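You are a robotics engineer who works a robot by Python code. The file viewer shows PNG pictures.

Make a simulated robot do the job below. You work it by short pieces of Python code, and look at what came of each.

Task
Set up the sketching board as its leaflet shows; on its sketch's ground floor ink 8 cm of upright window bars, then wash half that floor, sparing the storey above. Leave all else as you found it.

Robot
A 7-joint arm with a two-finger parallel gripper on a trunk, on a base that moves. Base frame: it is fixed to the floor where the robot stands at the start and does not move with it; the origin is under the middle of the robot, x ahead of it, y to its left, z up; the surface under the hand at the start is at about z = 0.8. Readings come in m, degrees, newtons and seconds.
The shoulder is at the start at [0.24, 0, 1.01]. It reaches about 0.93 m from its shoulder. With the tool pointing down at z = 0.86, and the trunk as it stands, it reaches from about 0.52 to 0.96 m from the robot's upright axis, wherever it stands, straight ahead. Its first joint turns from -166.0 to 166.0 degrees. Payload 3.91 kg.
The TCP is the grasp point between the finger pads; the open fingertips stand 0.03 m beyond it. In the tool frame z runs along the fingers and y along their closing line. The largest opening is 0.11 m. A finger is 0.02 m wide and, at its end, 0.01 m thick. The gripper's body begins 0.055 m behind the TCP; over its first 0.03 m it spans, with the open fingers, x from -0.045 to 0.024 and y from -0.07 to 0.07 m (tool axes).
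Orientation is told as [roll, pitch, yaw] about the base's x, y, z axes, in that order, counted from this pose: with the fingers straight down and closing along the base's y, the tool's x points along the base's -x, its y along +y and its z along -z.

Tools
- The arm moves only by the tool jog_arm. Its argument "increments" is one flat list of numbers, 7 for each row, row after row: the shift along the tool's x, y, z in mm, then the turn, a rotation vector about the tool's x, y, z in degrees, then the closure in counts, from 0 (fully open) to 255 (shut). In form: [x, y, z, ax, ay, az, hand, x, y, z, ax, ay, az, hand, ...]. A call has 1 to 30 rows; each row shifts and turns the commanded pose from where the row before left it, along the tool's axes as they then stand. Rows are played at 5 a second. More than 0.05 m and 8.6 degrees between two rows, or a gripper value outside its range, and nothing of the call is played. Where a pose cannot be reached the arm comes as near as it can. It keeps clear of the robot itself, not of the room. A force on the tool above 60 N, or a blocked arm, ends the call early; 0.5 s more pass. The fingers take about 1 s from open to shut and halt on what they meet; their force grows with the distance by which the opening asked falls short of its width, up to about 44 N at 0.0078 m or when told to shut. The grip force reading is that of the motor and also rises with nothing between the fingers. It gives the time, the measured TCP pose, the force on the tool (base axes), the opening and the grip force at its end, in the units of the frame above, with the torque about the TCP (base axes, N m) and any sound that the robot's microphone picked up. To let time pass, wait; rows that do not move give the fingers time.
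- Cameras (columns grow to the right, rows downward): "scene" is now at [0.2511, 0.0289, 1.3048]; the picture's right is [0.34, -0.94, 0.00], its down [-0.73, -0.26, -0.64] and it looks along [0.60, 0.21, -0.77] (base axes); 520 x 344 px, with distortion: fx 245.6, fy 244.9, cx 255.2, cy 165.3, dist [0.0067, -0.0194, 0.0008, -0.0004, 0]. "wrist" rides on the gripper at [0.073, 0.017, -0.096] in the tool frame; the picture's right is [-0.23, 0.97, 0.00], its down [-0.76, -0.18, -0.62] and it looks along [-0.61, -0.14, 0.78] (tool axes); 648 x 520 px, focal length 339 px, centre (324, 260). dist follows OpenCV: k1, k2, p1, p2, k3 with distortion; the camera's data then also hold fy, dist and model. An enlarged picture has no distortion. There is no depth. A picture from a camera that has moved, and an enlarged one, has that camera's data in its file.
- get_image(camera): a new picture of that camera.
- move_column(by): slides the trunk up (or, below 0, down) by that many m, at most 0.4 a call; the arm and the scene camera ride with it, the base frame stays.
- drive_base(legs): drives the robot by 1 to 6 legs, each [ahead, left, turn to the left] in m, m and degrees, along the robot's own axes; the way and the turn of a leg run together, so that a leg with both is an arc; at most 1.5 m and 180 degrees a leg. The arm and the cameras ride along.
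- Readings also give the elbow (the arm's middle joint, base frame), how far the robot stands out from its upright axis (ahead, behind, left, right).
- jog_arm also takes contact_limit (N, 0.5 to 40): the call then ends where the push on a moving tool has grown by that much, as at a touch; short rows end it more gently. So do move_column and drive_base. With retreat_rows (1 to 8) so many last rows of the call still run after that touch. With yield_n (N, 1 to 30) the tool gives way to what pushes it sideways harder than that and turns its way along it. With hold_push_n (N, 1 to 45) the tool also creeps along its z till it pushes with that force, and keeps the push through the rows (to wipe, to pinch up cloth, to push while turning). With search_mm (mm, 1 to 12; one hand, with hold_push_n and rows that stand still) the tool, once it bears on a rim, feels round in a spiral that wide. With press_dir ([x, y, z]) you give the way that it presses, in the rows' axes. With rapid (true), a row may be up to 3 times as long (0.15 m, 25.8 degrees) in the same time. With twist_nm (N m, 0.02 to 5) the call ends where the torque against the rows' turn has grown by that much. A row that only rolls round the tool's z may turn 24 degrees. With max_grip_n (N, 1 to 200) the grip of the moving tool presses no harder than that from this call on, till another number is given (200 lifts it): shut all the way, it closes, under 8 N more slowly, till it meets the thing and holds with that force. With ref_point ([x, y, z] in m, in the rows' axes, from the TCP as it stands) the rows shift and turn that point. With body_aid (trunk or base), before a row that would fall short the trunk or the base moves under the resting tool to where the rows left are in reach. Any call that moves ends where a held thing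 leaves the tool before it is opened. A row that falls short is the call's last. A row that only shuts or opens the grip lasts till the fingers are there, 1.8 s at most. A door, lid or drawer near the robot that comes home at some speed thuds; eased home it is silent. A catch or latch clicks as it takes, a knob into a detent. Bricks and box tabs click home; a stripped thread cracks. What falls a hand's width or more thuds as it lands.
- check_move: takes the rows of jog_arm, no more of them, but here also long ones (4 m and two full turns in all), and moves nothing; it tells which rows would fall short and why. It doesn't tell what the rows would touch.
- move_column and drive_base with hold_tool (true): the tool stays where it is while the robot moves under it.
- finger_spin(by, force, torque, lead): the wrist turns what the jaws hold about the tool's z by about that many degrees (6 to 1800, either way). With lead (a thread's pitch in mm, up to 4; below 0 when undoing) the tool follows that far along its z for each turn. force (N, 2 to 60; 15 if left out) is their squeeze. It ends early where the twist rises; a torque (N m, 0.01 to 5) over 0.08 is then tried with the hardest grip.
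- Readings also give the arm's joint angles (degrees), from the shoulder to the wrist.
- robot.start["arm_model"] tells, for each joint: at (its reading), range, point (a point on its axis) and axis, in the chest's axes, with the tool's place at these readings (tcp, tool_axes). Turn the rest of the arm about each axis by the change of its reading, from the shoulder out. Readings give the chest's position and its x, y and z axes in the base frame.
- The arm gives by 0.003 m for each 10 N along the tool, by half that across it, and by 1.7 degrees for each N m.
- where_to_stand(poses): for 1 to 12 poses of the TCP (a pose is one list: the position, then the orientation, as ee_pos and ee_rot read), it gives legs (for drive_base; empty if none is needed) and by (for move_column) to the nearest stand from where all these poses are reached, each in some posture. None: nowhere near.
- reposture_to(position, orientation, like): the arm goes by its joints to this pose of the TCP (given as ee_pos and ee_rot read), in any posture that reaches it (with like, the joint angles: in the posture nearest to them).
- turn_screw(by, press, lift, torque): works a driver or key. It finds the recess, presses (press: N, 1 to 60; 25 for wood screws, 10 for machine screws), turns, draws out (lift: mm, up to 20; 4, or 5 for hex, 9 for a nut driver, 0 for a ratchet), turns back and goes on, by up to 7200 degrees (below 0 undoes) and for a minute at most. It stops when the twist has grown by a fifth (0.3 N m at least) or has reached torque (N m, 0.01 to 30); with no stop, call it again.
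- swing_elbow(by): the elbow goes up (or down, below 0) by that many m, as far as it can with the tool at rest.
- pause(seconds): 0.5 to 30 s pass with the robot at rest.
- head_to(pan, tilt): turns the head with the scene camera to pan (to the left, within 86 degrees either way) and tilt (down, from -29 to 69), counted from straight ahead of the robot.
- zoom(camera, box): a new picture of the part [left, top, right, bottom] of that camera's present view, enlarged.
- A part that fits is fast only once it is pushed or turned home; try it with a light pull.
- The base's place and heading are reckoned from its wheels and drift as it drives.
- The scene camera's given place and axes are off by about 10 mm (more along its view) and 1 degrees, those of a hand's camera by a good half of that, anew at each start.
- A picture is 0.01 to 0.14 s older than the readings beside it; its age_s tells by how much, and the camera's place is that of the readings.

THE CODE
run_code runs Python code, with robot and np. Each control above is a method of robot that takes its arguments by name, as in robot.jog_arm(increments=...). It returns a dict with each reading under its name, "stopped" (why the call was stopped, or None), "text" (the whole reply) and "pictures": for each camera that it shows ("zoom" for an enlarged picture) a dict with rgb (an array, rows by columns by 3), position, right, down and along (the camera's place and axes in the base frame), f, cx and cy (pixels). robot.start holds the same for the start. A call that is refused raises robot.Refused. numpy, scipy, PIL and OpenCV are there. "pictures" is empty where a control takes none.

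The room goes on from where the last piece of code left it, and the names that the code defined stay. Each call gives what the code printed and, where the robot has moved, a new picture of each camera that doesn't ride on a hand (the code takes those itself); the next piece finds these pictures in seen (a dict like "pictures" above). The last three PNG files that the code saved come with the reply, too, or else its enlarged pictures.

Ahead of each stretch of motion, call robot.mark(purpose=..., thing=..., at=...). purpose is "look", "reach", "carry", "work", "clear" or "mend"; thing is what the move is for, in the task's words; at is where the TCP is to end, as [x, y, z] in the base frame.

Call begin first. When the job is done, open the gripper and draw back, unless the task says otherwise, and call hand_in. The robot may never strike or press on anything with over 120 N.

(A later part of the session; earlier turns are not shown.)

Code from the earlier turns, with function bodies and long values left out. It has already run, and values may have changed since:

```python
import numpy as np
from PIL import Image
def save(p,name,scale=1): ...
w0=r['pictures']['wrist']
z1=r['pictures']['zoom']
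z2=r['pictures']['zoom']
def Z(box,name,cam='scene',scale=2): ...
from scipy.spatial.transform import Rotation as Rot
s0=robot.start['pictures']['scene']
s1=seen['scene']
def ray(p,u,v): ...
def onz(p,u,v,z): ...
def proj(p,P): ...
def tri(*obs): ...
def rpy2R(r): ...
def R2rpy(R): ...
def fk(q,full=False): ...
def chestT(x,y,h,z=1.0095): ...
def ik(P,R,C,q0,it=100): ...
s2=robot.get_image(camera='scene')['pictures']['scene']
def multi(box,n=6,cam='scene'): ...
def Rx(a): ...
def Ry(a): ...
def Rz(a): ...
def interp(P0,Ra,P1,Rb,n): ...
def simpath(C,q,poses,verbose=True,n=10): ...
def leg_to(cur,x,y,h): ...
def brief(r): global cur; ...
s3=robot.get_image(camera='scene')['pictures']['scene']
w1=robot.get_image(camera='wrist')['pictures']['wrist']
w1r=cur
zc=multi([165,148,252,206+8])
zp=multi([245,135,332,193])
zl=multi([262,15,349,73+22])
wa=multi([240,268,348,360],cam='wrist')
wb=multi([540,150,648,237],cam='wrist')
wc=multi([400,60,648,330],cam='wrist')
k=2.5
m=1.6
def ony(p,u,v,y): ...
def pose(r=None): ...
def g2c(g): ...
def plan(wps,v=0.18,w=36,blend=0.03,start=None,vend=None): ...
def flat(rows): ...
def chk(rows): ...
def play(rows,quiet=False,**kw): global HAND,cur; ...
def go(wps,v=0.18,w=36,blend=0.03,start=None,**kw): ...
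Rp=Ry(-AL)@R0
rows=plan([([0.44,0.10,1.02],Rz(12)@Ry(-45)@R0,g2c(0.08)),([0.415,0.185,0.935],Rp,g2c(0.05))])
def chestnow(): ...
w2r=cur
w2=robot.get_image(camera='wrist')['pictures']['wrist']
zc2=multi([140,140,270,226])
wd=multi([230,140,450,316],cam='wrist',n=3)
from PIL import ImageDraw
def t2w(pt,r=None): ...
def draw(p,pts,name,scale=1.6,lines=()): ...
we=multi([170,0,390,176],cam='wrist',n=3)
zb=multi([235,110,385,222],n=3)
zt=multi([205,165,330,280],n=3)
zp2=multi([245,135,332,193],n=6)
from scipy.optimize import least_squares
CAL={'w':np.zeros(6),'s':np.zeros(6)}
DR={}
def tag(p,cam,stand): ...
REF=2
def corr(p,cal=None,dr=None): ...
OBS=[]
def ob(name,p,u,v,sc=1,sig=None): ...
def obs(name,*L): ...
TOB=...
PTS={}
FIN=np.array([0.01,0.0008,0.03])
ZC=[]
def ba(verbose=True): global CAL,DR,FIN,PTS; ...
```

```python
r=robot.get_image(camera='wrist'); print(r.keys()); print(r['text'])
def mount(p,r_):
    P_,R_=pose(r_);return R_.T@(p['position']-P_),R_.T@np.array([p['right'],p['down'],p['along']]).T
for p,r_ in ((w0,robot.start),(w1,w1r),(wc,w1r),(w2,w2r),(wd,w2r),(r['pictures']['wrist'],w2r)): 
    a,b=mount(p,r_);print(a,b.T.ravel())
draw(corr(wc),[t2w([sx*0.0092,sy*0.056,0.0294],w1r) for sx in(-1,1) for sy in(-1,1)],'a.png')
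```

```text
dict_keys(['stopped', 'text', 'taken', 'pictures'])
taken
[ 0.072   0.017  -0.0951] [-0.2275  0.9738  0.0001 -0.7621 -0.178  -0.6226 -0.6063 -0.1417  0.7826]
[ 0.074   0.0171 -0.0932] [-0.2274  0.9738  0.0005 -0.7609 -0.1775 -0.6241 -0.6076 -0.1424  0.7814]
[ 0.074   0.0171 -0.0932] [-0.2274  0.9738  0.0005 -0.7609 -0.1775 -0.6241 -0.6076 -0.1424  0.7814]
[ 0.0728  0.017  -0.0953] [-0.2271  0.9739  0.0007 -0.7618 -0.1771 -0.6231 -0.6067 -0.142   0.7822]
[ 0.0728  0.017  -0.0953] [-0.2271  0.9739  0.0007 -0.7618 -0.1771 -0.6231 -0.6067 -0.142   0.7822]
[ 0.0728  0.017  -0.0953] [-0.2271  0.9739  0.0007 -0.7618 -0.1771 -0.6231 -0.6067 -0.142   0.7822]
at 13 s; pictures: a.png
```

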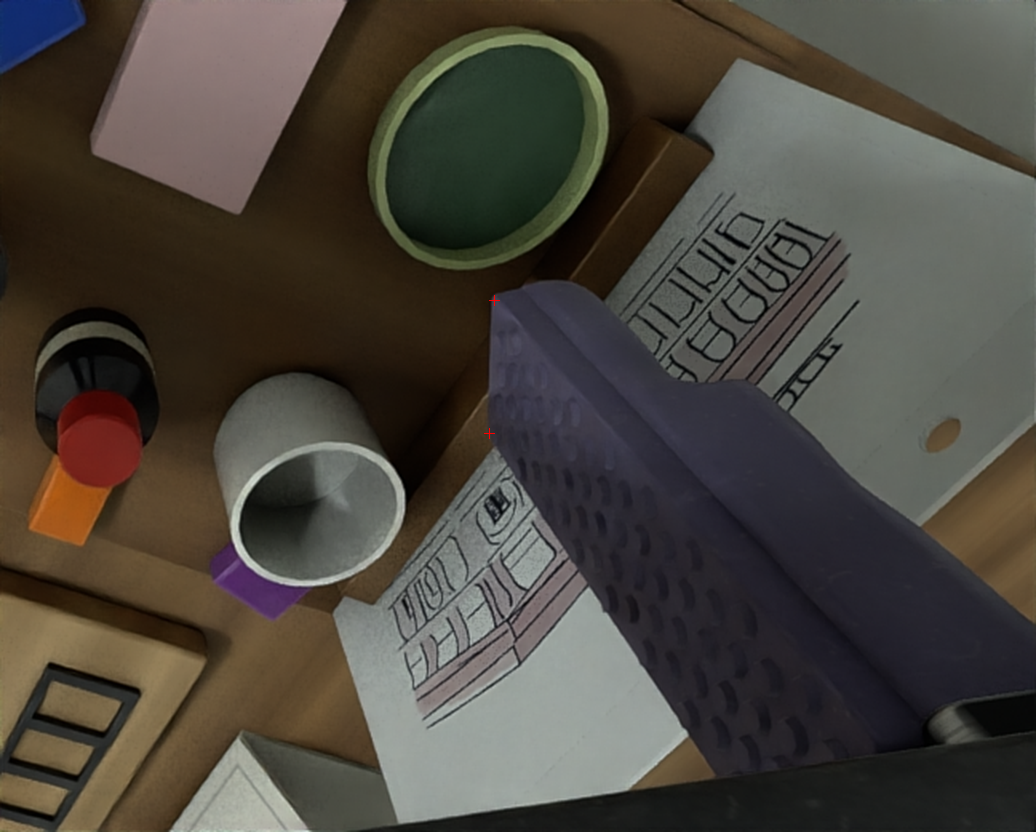

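```python
r=robot.pause(seconds=0.5); brief(r)
p=robot.get_image(camera='wrist')['pictures']['wrist']; print(mount(p,r)[0],p['position'],w2['position'])
print((chestnow()@fk(cur['joint angles']))[:3,3])
p=robot.get_image(camera='scene')['pictures']['scene']; print(p['position'],s3['position'],zb['position'],p['along'],s3['along'])
```

```text
t 13.6 stop None | pos [0.4139, 0.184, 0.9347] rot [0.9, -70.2, -0.9] F [-0.1, -0.2, 0.3] M [-0.04, -0.03, -0.01] gap 0.05 grip 0.0 
   q [-24.2, 104.9, -128.8, 99.2, -110.7, 113.6, -25.7] elbow [0.4417, 0.0072, 1.2286] chest [0.2017, -0.3663, 1.1566]
   >> mean force: [0.31, -0.1, 0.16]
[ 0.0727  0.0171 -0.0953] [0.2996 0.2014 0.8987] [0.2996 0.2014 0.8987]
[0.414  0.1841 0.9338]
[ 0.2932 -0.2873  1.4595] [ 0.2932 -0.2873  1.4601] [ 0.2931 -0.2873  1.4595] [ 0.5114  0.4716 -0.7184] [ 0.5115  0.4716 -0.7183]
at 14 s; pictures: scene
```

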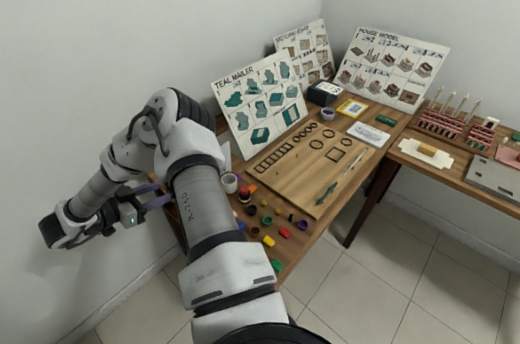

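```python
MT=np.array([0.073,0.017,-0.0955]);MR=np.mean([mount(p,r_)[1] for p,r_ in ((w0,robot.start),(w1,w1r),(w2,w2r))],0);U,_,Vt=np.linalg.svd(MR);MR=U@Vt
def toolof(p):
    R=np.array([p['right'],p['down'],p['along']]).T;U,_,Vt=np.linalg.svd(R);R=U@Vt@MR.T
    return p['position']-R@MT,R
def fake(p,gap):
    P_,R_=toolof(p);return {'ee_pos':P_,'ee_rot':R2rpy(R_),'finger_gap':gap}
f1=fake(w1,0.1099);f2=fake(w2,0.05);print(f1,f2)
TOB=[(p,f1 if r_ is w1r else f2,a,b,u,v) for p,r_,a,b,u,v in TOB]
OBS=[o for o in OBS if not(o[0]=='cardTR' and o[1] is z2)]
ba()
for n,v in PTS.items():print(n,v)
def onx(p,u,v,x):
    o,d=ray(p,u,v); return o+d*(x-o[0])/d[0]
x=PTS['cardTL'][0]
for p,u,v in [(wd,520,491),(wd,537,491),(wd,424,0),(wd,445,0),(we,578,0),(we,600,0),(we,730,830),(we,750,830)]: print(onx(corr(p),u/m,v/m,x))
print(onx(corr(wd),558/m,243/m,x+0.2))
```

```text
{'ee_pos': array([0.5614, 0.0211, 1.0195]), 'ee_rot': array([-0.0173,  0.0418, 34.6919]), 'finger_gap': 0.1099} {'ee_pos': array([0.4142, 0.1841, 0.9349]), 'ee_rot': array([  0.8358, -70.1851,  -0.8465]), 'finger_gap': 0.05}
redcap w 1 339 [-2.3  0.3]
cuprim w 1 339 [0.2 1.7]
saucer s 2 1286 [-0.5  3.4]
cardTL s 2 1286 [1.  2.4]
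or2 w 2 1000 [-4.1  0. ]
gold2 w 2 339 [1.8 0. ]
tool w 1 -1 [-0.9 -0.7]
tool w -1 -1 [-0.9 -1.9]
tool w 1 1 [0.6 0.2]
tool w 1 -1 [ 1.1 -0.8]
tool w -1 -1 [0.7 0.2]
tool w 1 1 [-0.1  0.5]
tool w -1 1 [-0.4  0.9]
tool s 1 1 [0.1 0.5]
tool s 1 -1 [0.4 0.3]
tool s -1 1 [-0.3 -0.2]
tool s 1 1 [-0.4 -1.4]
w [-1.3481  2.2422  3.0841] [-0.4053 -0.3911  0.176 ] sd [0.4212 0.7073 0.5614] [0.1747 0.1572 0.0969]
s [0.1893 0.6686 4.1506] [0.2738 0.2011 0.4769] sd [1.8803 1.6354 1.2352] [0.1385 0.1693 0.1125]
[0.0095 0.0011 0.0276] {1: array([-0.0032, -0.0005, -0.0018])} cost 38.64716231772765 190
cardBL [0.4843 0.1854 0.8066]
cardBR [0.6823 0.1817 0.8108]
cardTL [0.4829 0.181  0.9539]
cardTR [0.6839 0.1815 0.9538]
cuprim [0.6232 0.1294 0.8583]
gold1 [0.6486 0.0023 0.8236]
gold2 [ 0.653  -0.0515  0.8236]
hmTL [1.6479 0.2447 1.0657]
hmTR [ 1.6445 -0.1735  1.0661]
hole1 [0.5244 0.1833 0.9422]
ladBL [0.7367 0.09   0.8233]
ladTL [0.7392 0.1288 0.8183]
or1 [0.6823 0.0806 0.8209]
or2 [0.6829 0.0613 0.821 ]
pin1base [0.774  0.0487 0.8186]
pin1top [0.7743 0.0488 0.831 ]
pin2base [0.8943 0.0482 0.8189]
pin2top [0.8937 0.0483 0.8315]
pu1 [0.687  0.1573 0.8215]
redcap [0.6228 0.0596 0.8651]
saucer [0.5248 0.1286 0.8268]
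[0.4829 0.1809 0.9539]
[0.4829 0.1829 0.9543]
[0.4829 0.1823 0.898 ]
[0.4829 0.1845 0.8985]
[0.4829 0.1837 0.8376]
[0.4829 0.1858 0.8381]
[0.4829 0.1807 0.9161]
[0.4829 0.1829 0.9165]
[0.6829 0.1821 0.9539]
at 14 s; pictures: none, as the robot has not moved
```

```python
STAND=2
LOG=[]
def W(box=None,n=1):
    p=robot.get_image(camera='wrist')['pictures']['wrist'] if box is None else multi(box,n,'wrist')
    return tag(p,'w',STAND)
def S(box=None,n=1):
    p=robot.get_image(camera='scene')['pictures']['scene'] if box is None else multi(box,n,'scene')
    return tag(p,'s',STAND)
def here():
    return toolof(W())
Rg=Rx(1.4)@Rp; G=np.array([0.480,0.183,0.915])
# the whole onward path, checked before the grasp
Rc0=Rx(1.4)@np.array([[1,0,0],[0,0,1],[0,-1,0]],float).T
def place_R(th): return Ry(th)@Rc0.T@Rg
rows=plan([(G,Rg),(G+[0,-0.002,0.075],Rg),([0.60,0.08,1.0],Rx(-60)@Rg),([0.75,0.0215,0.94],place_R(25)),([0.75,0.0215,0.905],place_R(25))],start=here())
chk(rows)
robot.mark(purpose='reach',thing='sketch card',at=list(G))
r=go([(G,Rg,g2c(0.025))],v=0.1,start=here())
wf=W([230,60,450,236]); save(wf,'a.png',1.6); print(toolof(wf)[0])
```

```text
21 rows: every row is in reach
t 15.0 stop None | pos [0.4809, 0.1824, 0.9127] rot [3.1, -69.9, -2.9] F [-0.5, 0.0, 0.1] M [0.03, 0.0, -0.01] gap 0.025 grip 0.1 
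   q [-18.6, 104.8, -133.0, 99.2, -116.1, 107.1, -27.0] elbow [0.4777, -0.0115, 1.2253] chest [0.2017, -0.3662, 1.1566]
   >> joints allow a turn about the tool's z of: [200.0, -150.0]
[0.4816 0.182  0.9131]
at 15 s; pictures: scene, a.png
```

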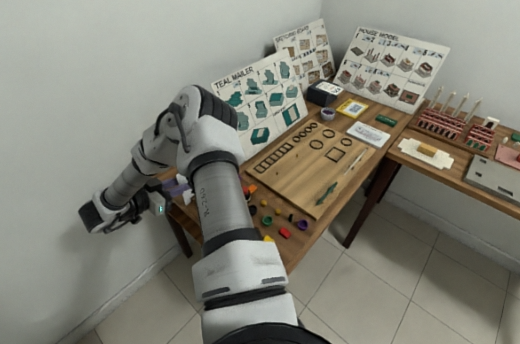

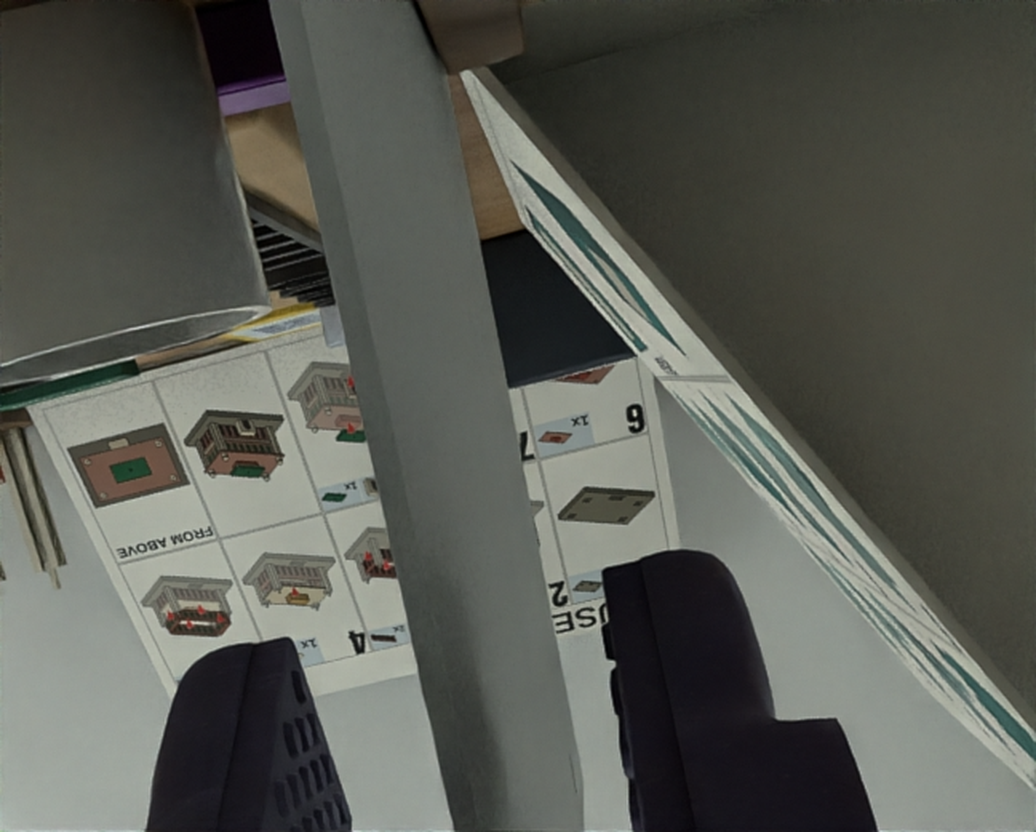

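```python
Pt,Rt=toolof(wf)
for u,v in [(272,0),(298,0),(387,540),(410,540),(447,830)]:
    X=onx(corr(wf),u/m,v/m,0.4829); print(X,Rt.T@(X-Pt))
print(R2rpy(Rt), Rot.from_matrix(Rt@Rg.T).as_rotvec(degrees=True))
```

```text
[0.4829 0.183  0.8534] [ 0.0556 -0.0001  0.0216]
[0.4829 0.1846 0.8538] [0.0553 0.0015 0.0214]
[0.4829 0.1819 0.8873] [ 0.0238 -0.0006  0.01  ]
[0.4829 0.1834 0.8877] [0.0235 0.0009 0.0099]
[0.4829 0.181  0.9085] [ 0.0038 -0.0011  0.0028]
[  3.1556 -70.0527  -2.9165] [-0.3239 -0.0807  0.0484]
at 15 s; pictures: none, as the robot has not moved
```

```python
r=play([[0,0,0,0,0,0,255]])
CMD=[np.array([0.4808,0.1826,0.913]),Rg.copy()]
def mv(wps,v=0.18,w=36,blend=0.03,**kw):
    global CMD
    rows=plan(wps,v,w,blend,start=CMD); r=play(rows,**kw)
    if r['stopped']:
        CMD=list(pose(r))
    else:
        R=CMD[1]
        for wp in wps:
            if len(wp)>1 and wp[1] is not None:R=wp[1]
        CMD=[np.array(wps[-1][0],float),R]
    return r
robot.mark(purpose='carry',thing='sketch card',at=[0.746,0.0215,0.905])
r=mv([(CMD[0]+[0,-0.001,0.03],)],v=0.05,contact_limit=8)
```

```text
t 16.0 stop None | pos [0.481, 0.1827, 0.9127] rot [3.5, -70.0, -3.3] F [0.1, 0.7, 0.4] M [0.06, 0.04, 0.02] gap 0.001 grip 44.8 
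   q [-18.6, 104.8, -133.0, 99.2, -116.1, 107.1, -26.9] elbow [0.4777, -0.0115, 1.2253] chest [0.2017, -0.3662, 1.1566]
   >> mean force: [-0.16, 0.18, 0.15]
   >> joints allow a turn about the tool's z of: [200.0, -150.0]
t 17.8 stop None | pos [0.4815, 0.184, 0.9442] rot [3.2, -69.8, -2.8] F [0.0, 0.1, -0.5] M [-0.01, 0.03, 0.04] gap 0.001 grip 43.7 
   q [-17.4, 108.4, -131.1, 101.2, -114.3, 107.7, -28.7] elbow [0.4753, -0.0162, 1.2479] chest [0.2017, -0.3662, 1.1566]
   >> joints allow a turn about the tool's z of: [200.0, -140.0]
at 18 s; pictures: scene
```

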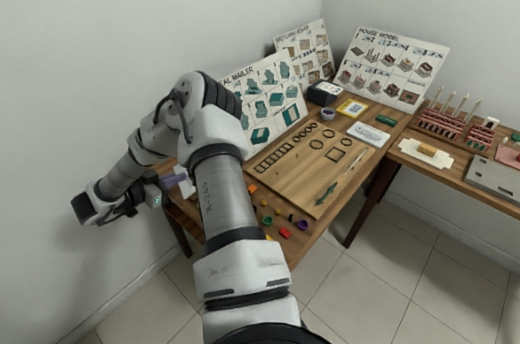

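```python
TH=25
r=mv([([0.485,0.178,0.995],Rg),([0.60,0.09,1.02],Rx(-60)@Rg),([0.735,0.022,0.98],place_R(TH-6)),([0.751,0.019,0.925],place_R(TH),None,0.08)],v=0.16)
s4=S(); save(s4,'s.png',2)
zq=S([245,135,345,202],4); save(zq,'a.png',2.5)
wg=W(); save(wg,'w.png',1.6)
```

```text
t 22.4 stop None | pos [0.7506, 0.0207, 0.926] rot [-66.6, 8.6, 71.9] F [0.1, -0.3, 0.2] M [-0.02, 0.02, -0.01] gap 0.001 grip 43.9 
   q [17.5, 107.1, -131.6, 99.5, -123.8, 97.9, -136.2] elbow [0.6086, -0.1799, 1.2464] chest [0.2012, -0.366, 1.159]
   >> joints allow a turn about the tool's z of: [320.0, -40.0]
at 22 s; pictures: scene, s.png, a.png, w.png
```

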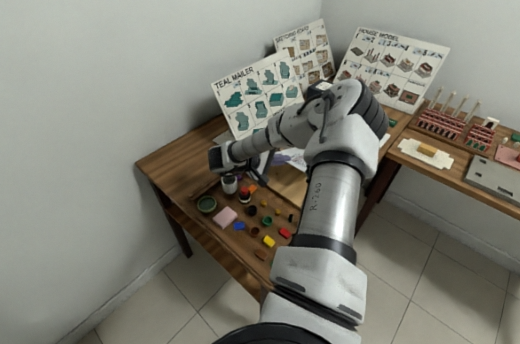

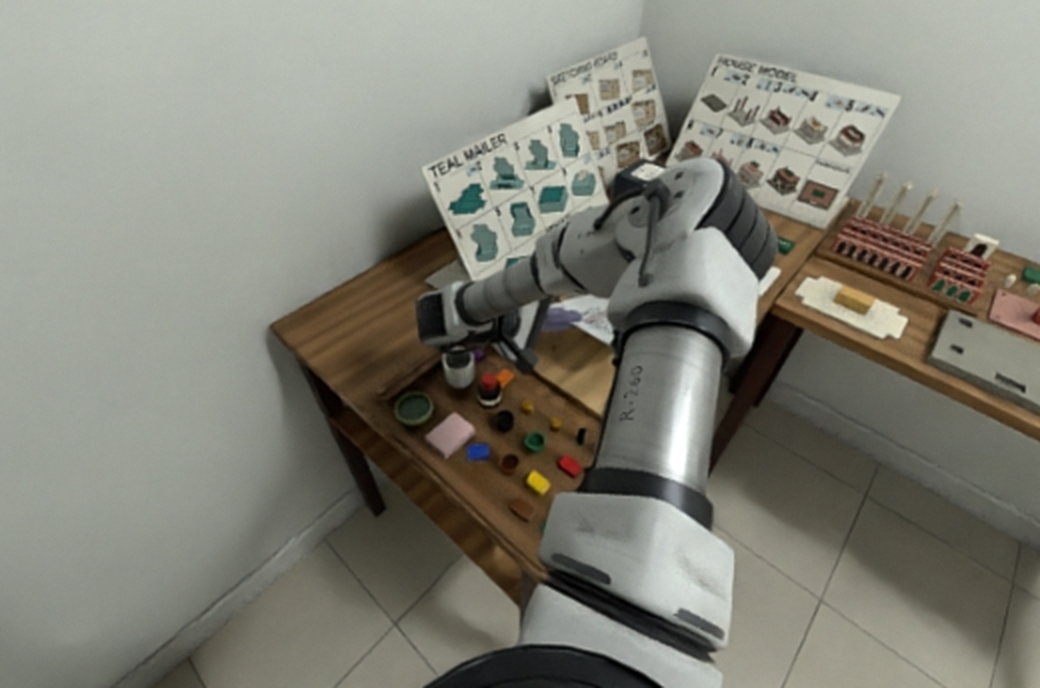

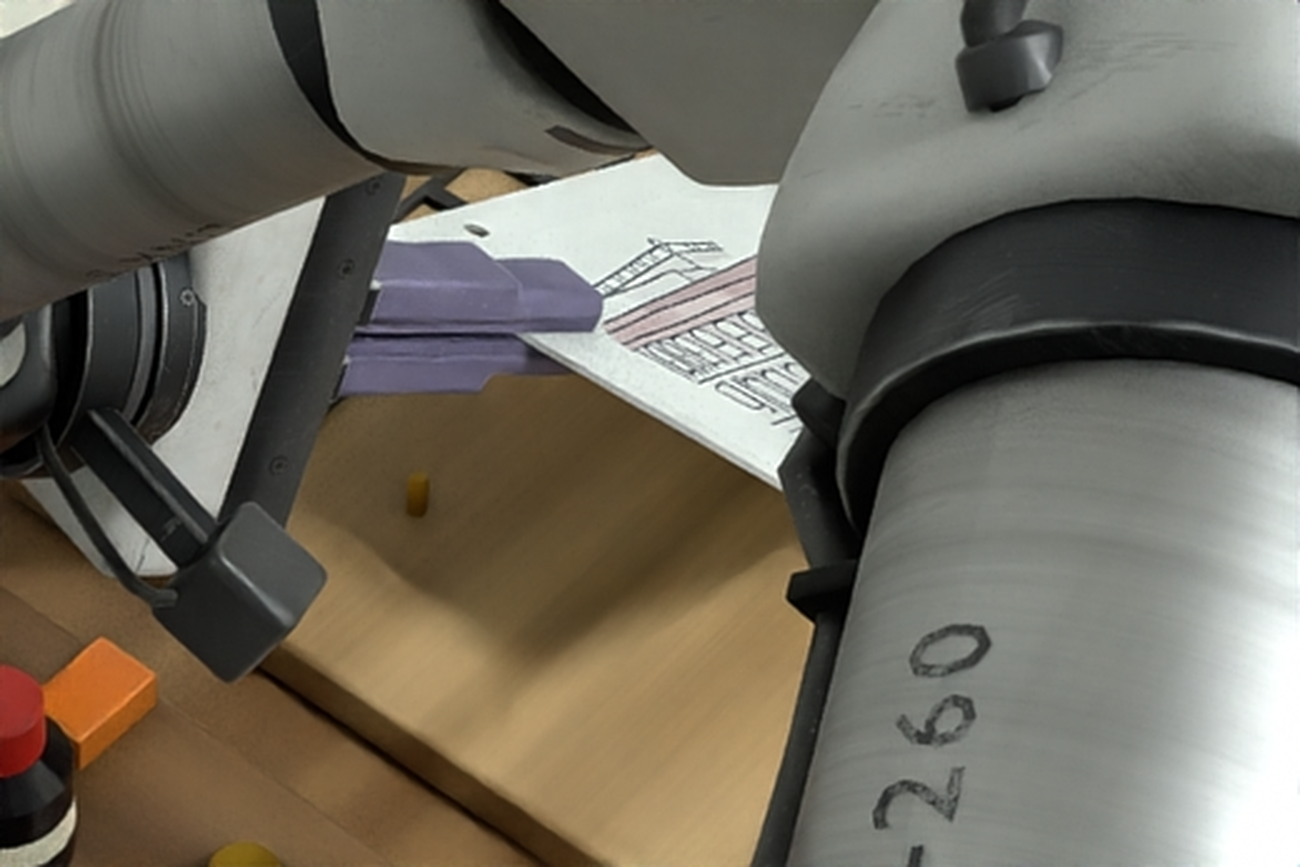

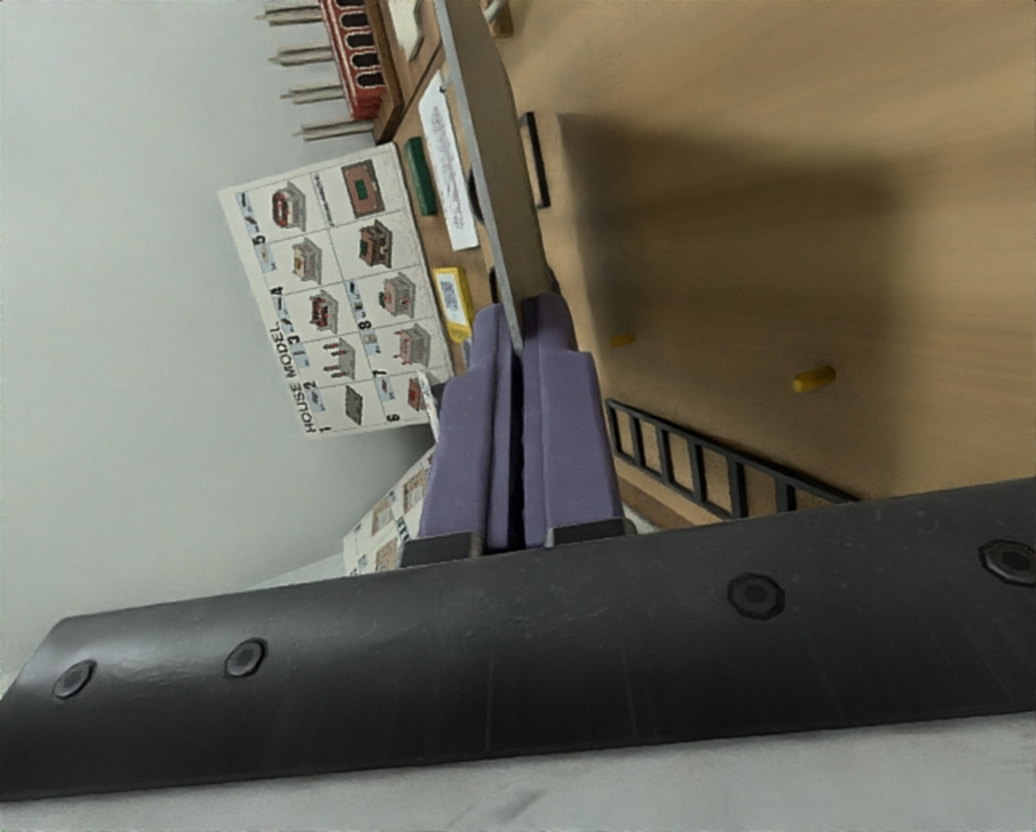

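```python
C=chestnow();q=np.array(cur['joint angles']);Pt,Rt=(C@fk(q))[:3,3],(C@fk(q))[:3,:3]
def swivel(q,C,steps,ds):
    T=C@fk(q);Pt,Rt=T[:3,3],T[:3,:3];out=[]
    for i in range(steps):
        T,pts,axs=fk(q,True);J=np.vstack([np.cross(axs,T[:3,3]-pts).T,axs.T]);n=np.linalg.svd(J)[2][-1];n=n*np.sign(n[2])
        q,e,el=ik(Pt,Rt,C,q+ds*n);out.append((q,e,el))
    return out
cs=corr(s4)
def segdist(cam,X,A,B):
    d=1e9
    for t in np.linspace(0,1,30):
        Y=A+(B-A)*t;u=(X-cam)/np.linalg.norm(X-cam);w=Y-cam;d=min(d,np.linalg.norm(w-u*(w@u)))
    return d
for q_,e,el in [(q,0,None)]+swivel(q,C,10,5):
    pts=(C[:3,:3]@fk(q_,True)[1].T).T+C[:3,3]
    print(q_.round(0),pts[3].round(3),[round(min(segdist(cs['position'],X,pts[1],pts[3]),segdist(cs['position'],X,pts[3],pts[5])),3) for X in (PTS['pin2top'],np.array([0.934,-0.085,0.82]))])
wh=W([300,100,560,308],3); save(wh,'a.png',1.6)
```

```text
[  18.  107. -132.  100. -124.   98. -136.] [ 0.611 -0.18   1.242] [np.float64(0.034), np.float64(0.001)]
[  19.  105. -129.   99. -126.  100. -138.] [ 0.617 -0.188  1.232] [np.float64(0.026), np.float64(0.008)]
[  21.  103. -126.   99. -129.  102. -139.] [ 0.622 -0.196  1.221] [np.float64(0.019), np.float64(0.014)]
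[  22.  101. -124.   99. -131.  104. -141.] [ 0.626 -0.204  1.209] [np.float64(0.013), np.float64(0.021)]
[  24.   99. -122.   99. -134.  106. -143.] [ 0.63  -0.211  1.197] [np.float64(0.005), np.float64(0.027)]
[  25.   97. -119.   99. -136.  108. -145.] [ 0.633 -0.218  1.185] [np.float64(0.004), np.float64(0.025)]
[  26.   95. -117.   99. -139.  109. -146.] [ 0.635 -0.225  1.172] [np.float64(0.011), np.float64(0.017)]
[  27.   92. -115.   99. -142.  111. -149.] [ 0.637 -0.231  1.159] [np.float64(0.017), np.float64(0.008)]
[  28.   90. -113.   99. -145.  112. -151.] [ 0.638 -0.237  1.145] [np.float64(0.025), np.float64(0.003)]
[  29.   88. -111.   99. -148.  114. -153.] [ 0.638 -0.242  1.132] [np.float64(0.032), np.float64(0.012)]
[  30.   85. -109.   99. -151.  115. -155.] [ 0.637 -0.247  1.118] [np.float64(0.039), np.float64(0.022)]
at 22 s; pictures: a.png
```

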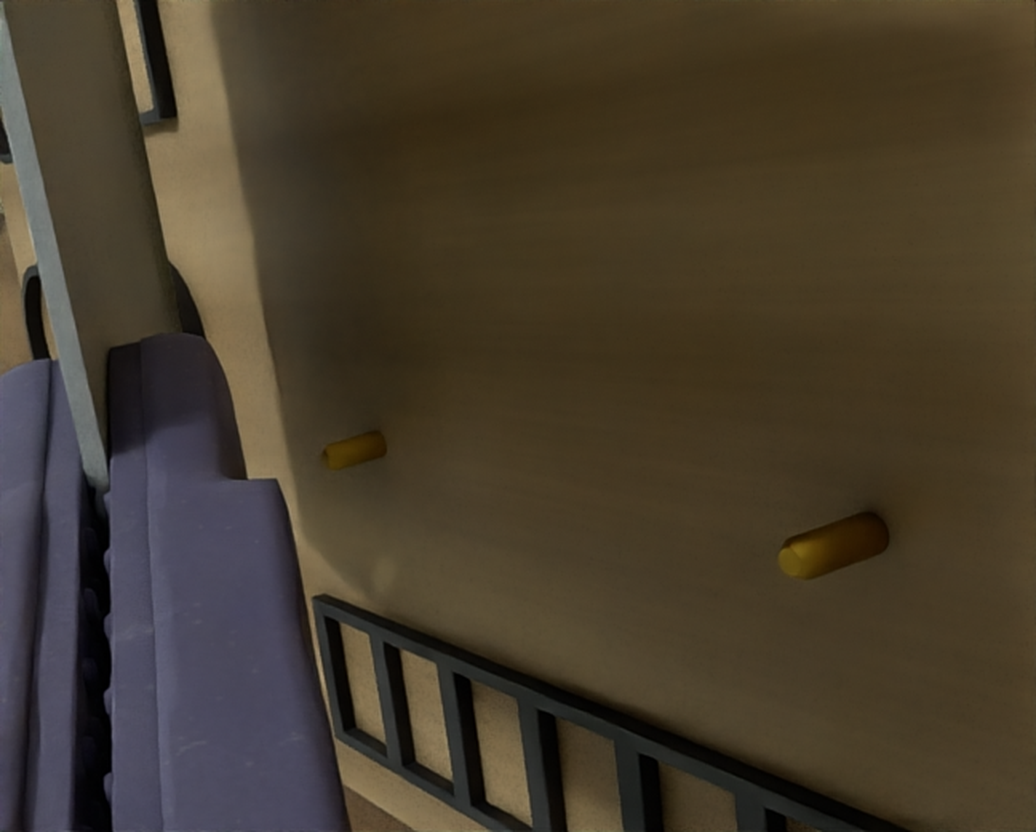

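```python
tag(wf,'w',2)
obs('pin1top',(wh,789,562,m)); obs('pin1base',(wh,876,531,m)); obs('pin2top',(wh,326,459,m)); obs('pin2base',(wh,380,443,m))
obs('ladTR',(wh,313,597,m),(zp,615,110,k))
obs('ladBR',(zp,729,173,k),(wh,313,597,m))
OBS=[o for o in OBS if o[0]!='ladTR']
ba(False)
for n in ('pin1top','pin1base','pin2top','pin2base','cardTL','cardTR','hole1','ladBR'):print(n,PTS[n])
Pg,Rgr=toolof(wf)
def inplane(v): v=v.copy();v[1]=0;return v
ex=inplane(Rgr.T@np.array([1.,0,0]));ex/=np.linalg.norm(ex);ez=np.array([0,-1.,0]);ey=np.cross(ez,ex)
oTL=inplane(Rgr.T@(np.array([0.4833,0.182,0.954])-Pg))
print(ex,ey,oTL)
CW,CH=0.2,0.148
def cardpt(a,b,c=0.001): return oTL+a*ex-b*ey+c*ez
def carddraw(p,PR,name,scale):
    P_,R_=PR;T=lambda x:P_+R_@x
    L=[[T(cardpt(a,b,c)) for a,b in [(0,0),(CW,0),(CW,CH),(0,CH),(0,0)]] for c in ((0.001,) if p['cam']=='s' else (-0.001,))]
    for a in (0.04,0.16):L.append([T(cardpt(a+0.0038*np.cos(t),0.012+0.0038*np.sin(t))) for t in np.linspace(0,6.3,20)])
    draw(corr(p),[PTS[n] for n in ('pin1top','pin1base','pin2top','pin2base')],name,scale,L)
PR=toolof(wh);print(PR[0])
for a,b in [(0,0),(CW,0),(CW,CH),(0,CH),(0.04,0.012),(0.16,0.012)]:print(a,b,PR[0]+PR[1]@cardpt(a,b,-0.001))
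zr=S([268,138,312,167],4)
carddraw(zr,PR,'a.png',2.5);carddraw(wh,PR,'b.png',1.6)
# half width of the gripper's body
cw=corr(wg);o,d=ray(cw,60/m,620/m);o=PR[1].T@(o-PR[0]);d=PR[1].T@d;print('bar end',o+d*(-0.055-o[2])/d[2])
```

```text
w [-1.4837  2.5125  4.1532] [-0.1454 -0.3061 -0.0383] sd [0.258  0.5571 0.4699] [0.0902 0.0706 0.0646]
s [ 1.8272 -1.3721  6.5632] [0.0449 0.0361 0.4662] sd [1.3082 1.4403 1.1341] [0.1041 0.1001 0.0807]
[0.0095 0.0009 0.0281] {1: array([-0.0039, -0.0006, -0.0016])} cost 50.28597113993194 202
pin1top [0.7727 0.0496 0.8304]
pin1base [0.7717 0.0491 0.8178]
pin2top [0.8923 0.0489 0.8301]
pin2base [0.8936 0.0491 0.8166]
cardTL [0.4832 0.1811 0.9534]
cardTR [0.6833 0.1816 0.9523]
hole1 [0.5238 0.1825 0.9415]
ladBR [0.9265 0.0888 0.822 ]
[-0.3407  0.      0.9402] [-0.9402 -0.     -0.3407] [-0.0391  0.     -0.0123]
[0.7505 0.0211 0.9249]
0 0 [0.7517 0.062  0.923 ]
0.2 0 [0.9332 0.0613 0.839 ]
0.2 0.148 [ 0.9328 -0.0867  0.8396]
0 0.148 [ 0.7514 -0.086   0.9237]
0.04 0.012 [0.788  0.0499 0.9063]
0.16 0.012 [0.8968 0.0494 0.8558]
bar end [ 0.0188 -0.0597 -0.055 ]
at 22 s; pictures: a.png, b.png
```

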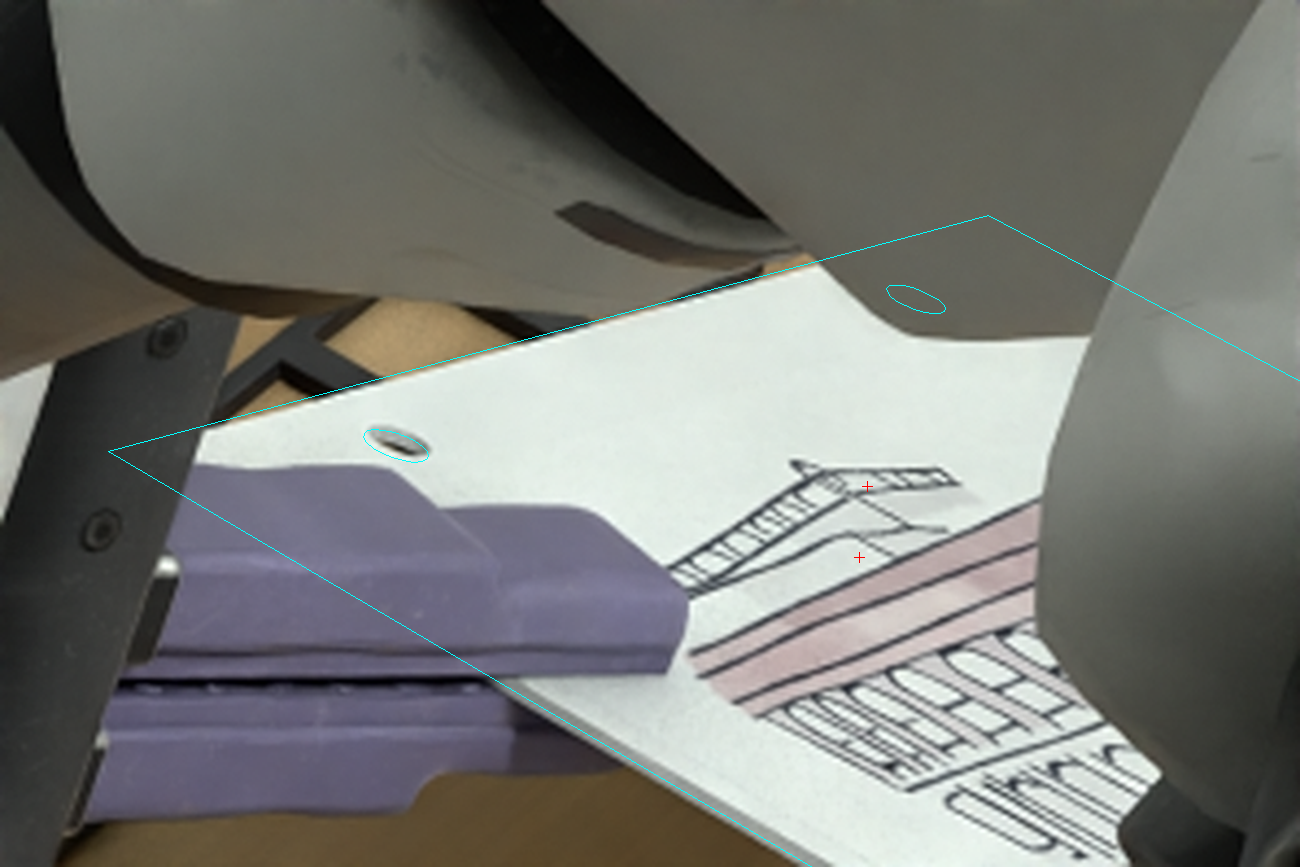

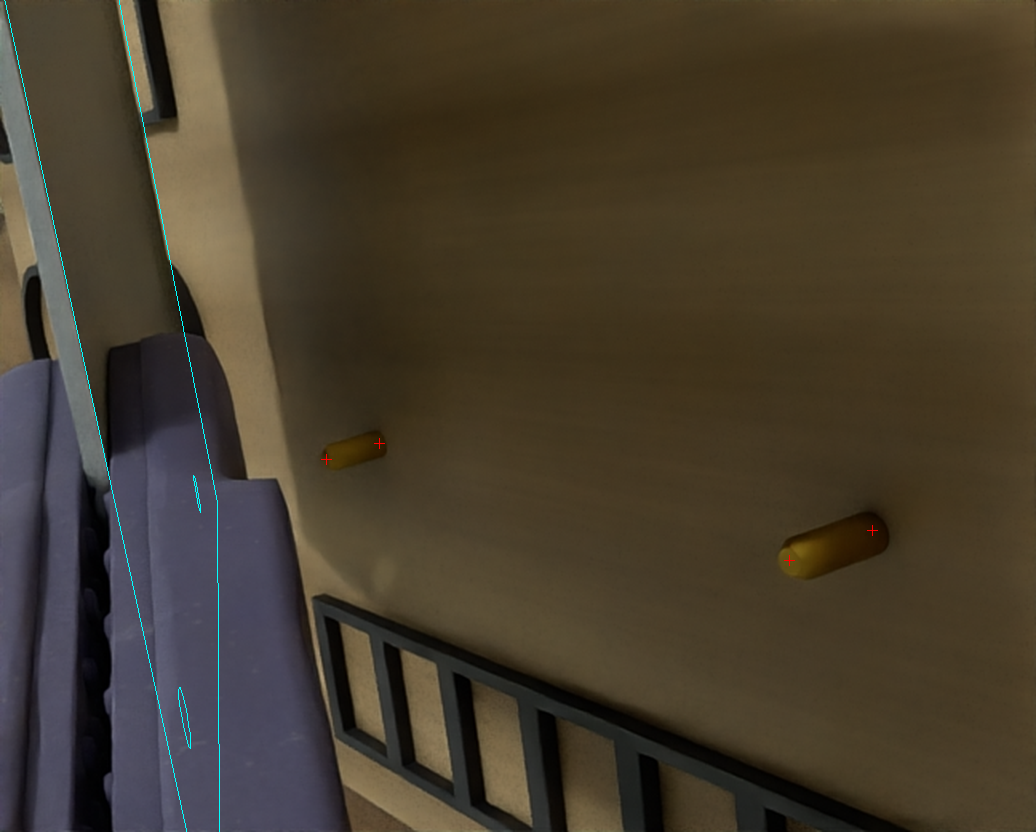

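```python
r=mv([(CMD[0]+[-0.002,-0.0004,-0.0195],)],v=0.03,contact_limit=3)
wh2=W([300,100,560,308],3); zr2=S([268,143,312,172],5)
PR=toolof(wh2);print(PR[0])
for a,b in [(0,0),(CW,0),(CW,CH),(0,CH),(0.04,0.012),(0.16,0.012)]:print(a,b,PR[0]+PR[1]@cardpt(a,b,-0.001))
carddraw(zr2,PR,'a.png',2.5);carddraw(wh2,PR,'b.png',1.6)
save(W(),'w.png',1.6)
```

```text
t 23.8 stop None | pos [0.7492, 0.0209, 0.9071] rot [-66.6, 8.6, 71.9] F [0.2, -0.3, -1.7] M [0.02, 0.02, 0.01] gap 0.001 grip 44.3 
   q [16.7, 105.2, -132.9, 98.6, -124.7, 97.7, -134.8] elbow [0.6104, -0.1725, 1.2278] chest [0.2012, -0.366, 1.159]
   >> joints allow a turn about the tool's z of: [320.0, -40.0]
[0.7482 0.0213 0.9049]
0 0 [0.7493 0.0622 0.903 ]
0.2 0 [0.9308 0.062  0.819 ]
0.2 0.148 [ 0.931  -0.086   0.8198]
0 0.148 [ 0.7495 -0.0858  0.9038]
0.04 0.012 [0.7856 0.0501 0.8863]
0.16 0.012 [0.8945 0.05   0.8359]
at 24 s; pictures: scene, a.png, b.png, w.png
```

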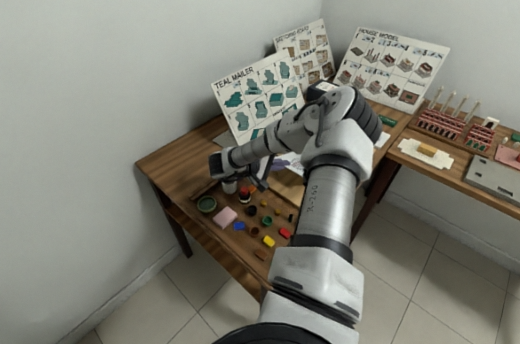

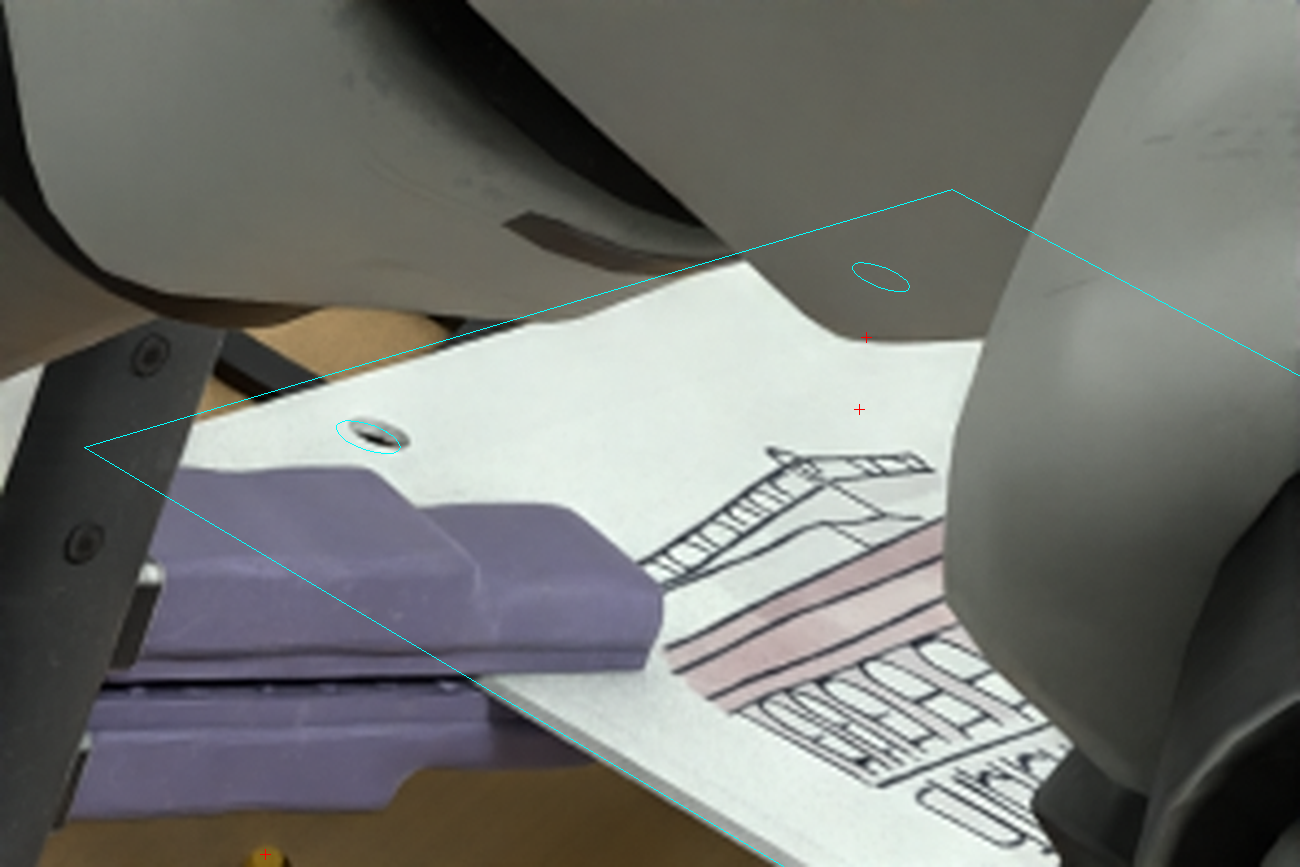

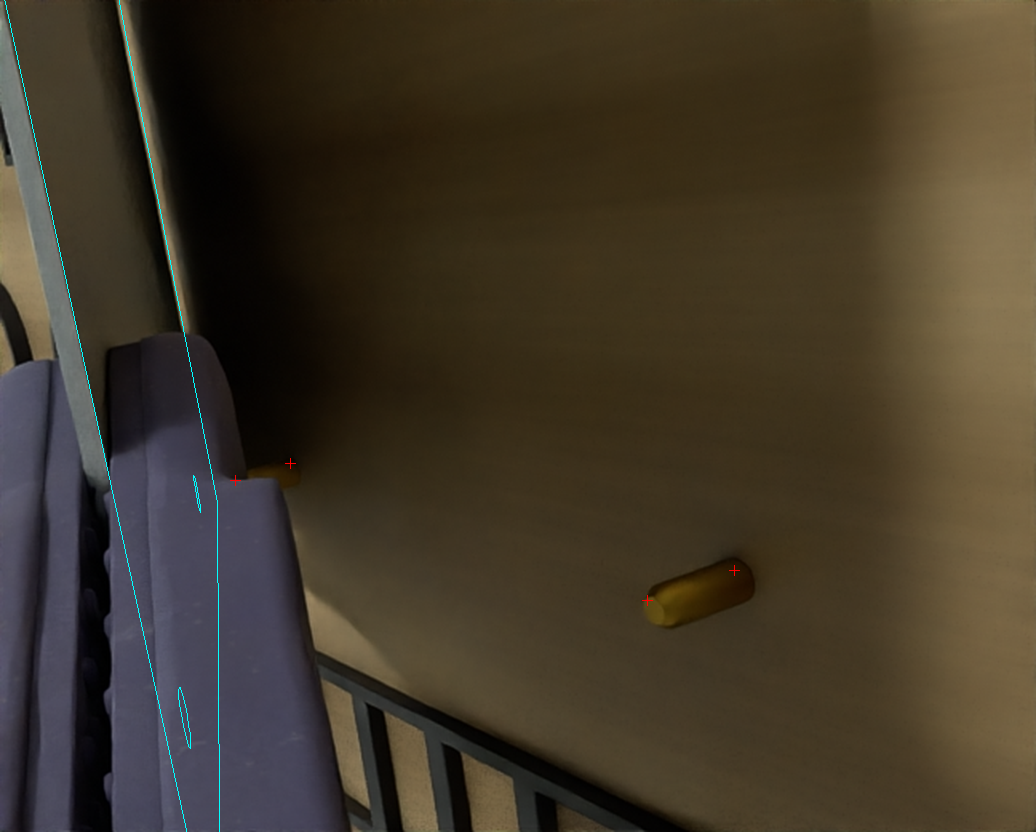

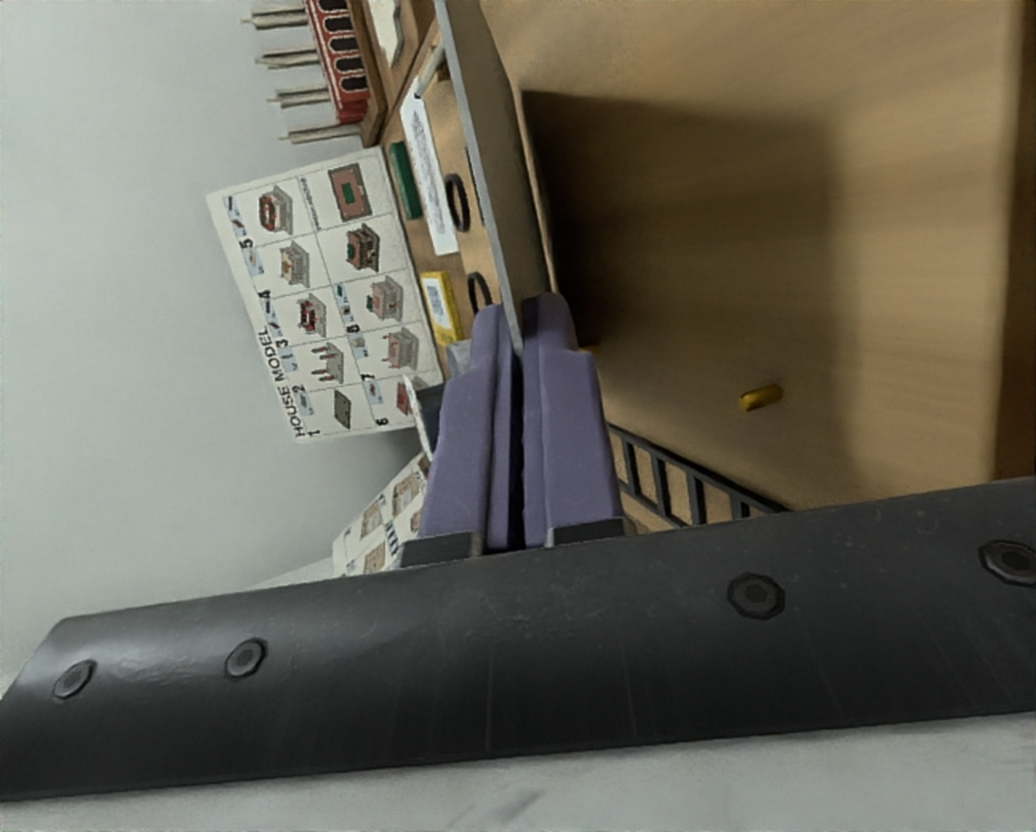

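```python
wp=W([345,190,535,290],6)
def enh(p,name,scale,g=0.55,box=None):
    a=(p['rgb']/255.0)**g;im=Image.fromarray((a*255).astype(np.uint8))
    if box: im=im.crop(box)
    im.resize((int(im.width*scale),int(im.height*scale)),Image.LANCZOS).save(name)
wp1=W([440,215,520,279],6);wp2=W([340,190,420,254],6)
enh(wp1,'a.png',1.6,0.7);enh(wp2,'b.png',1.6,0.45)
save(zr2,'c.png',2.5)
for p in (wh,wh2): print(toolof(p)[0],Rot.from_matrix(toolof(p)[1]@place_R(25).T).as_rotvec(degrees=True))
```

```text
[0.7505 0.0211 0.9249] [-0.2184 -0.1392 -0.0509]
[0.7482 0.0213 0.9049] [-0.2866 -0.1624  0.1569]
at 24 s; pictures: a.png, b.png, c.png
```

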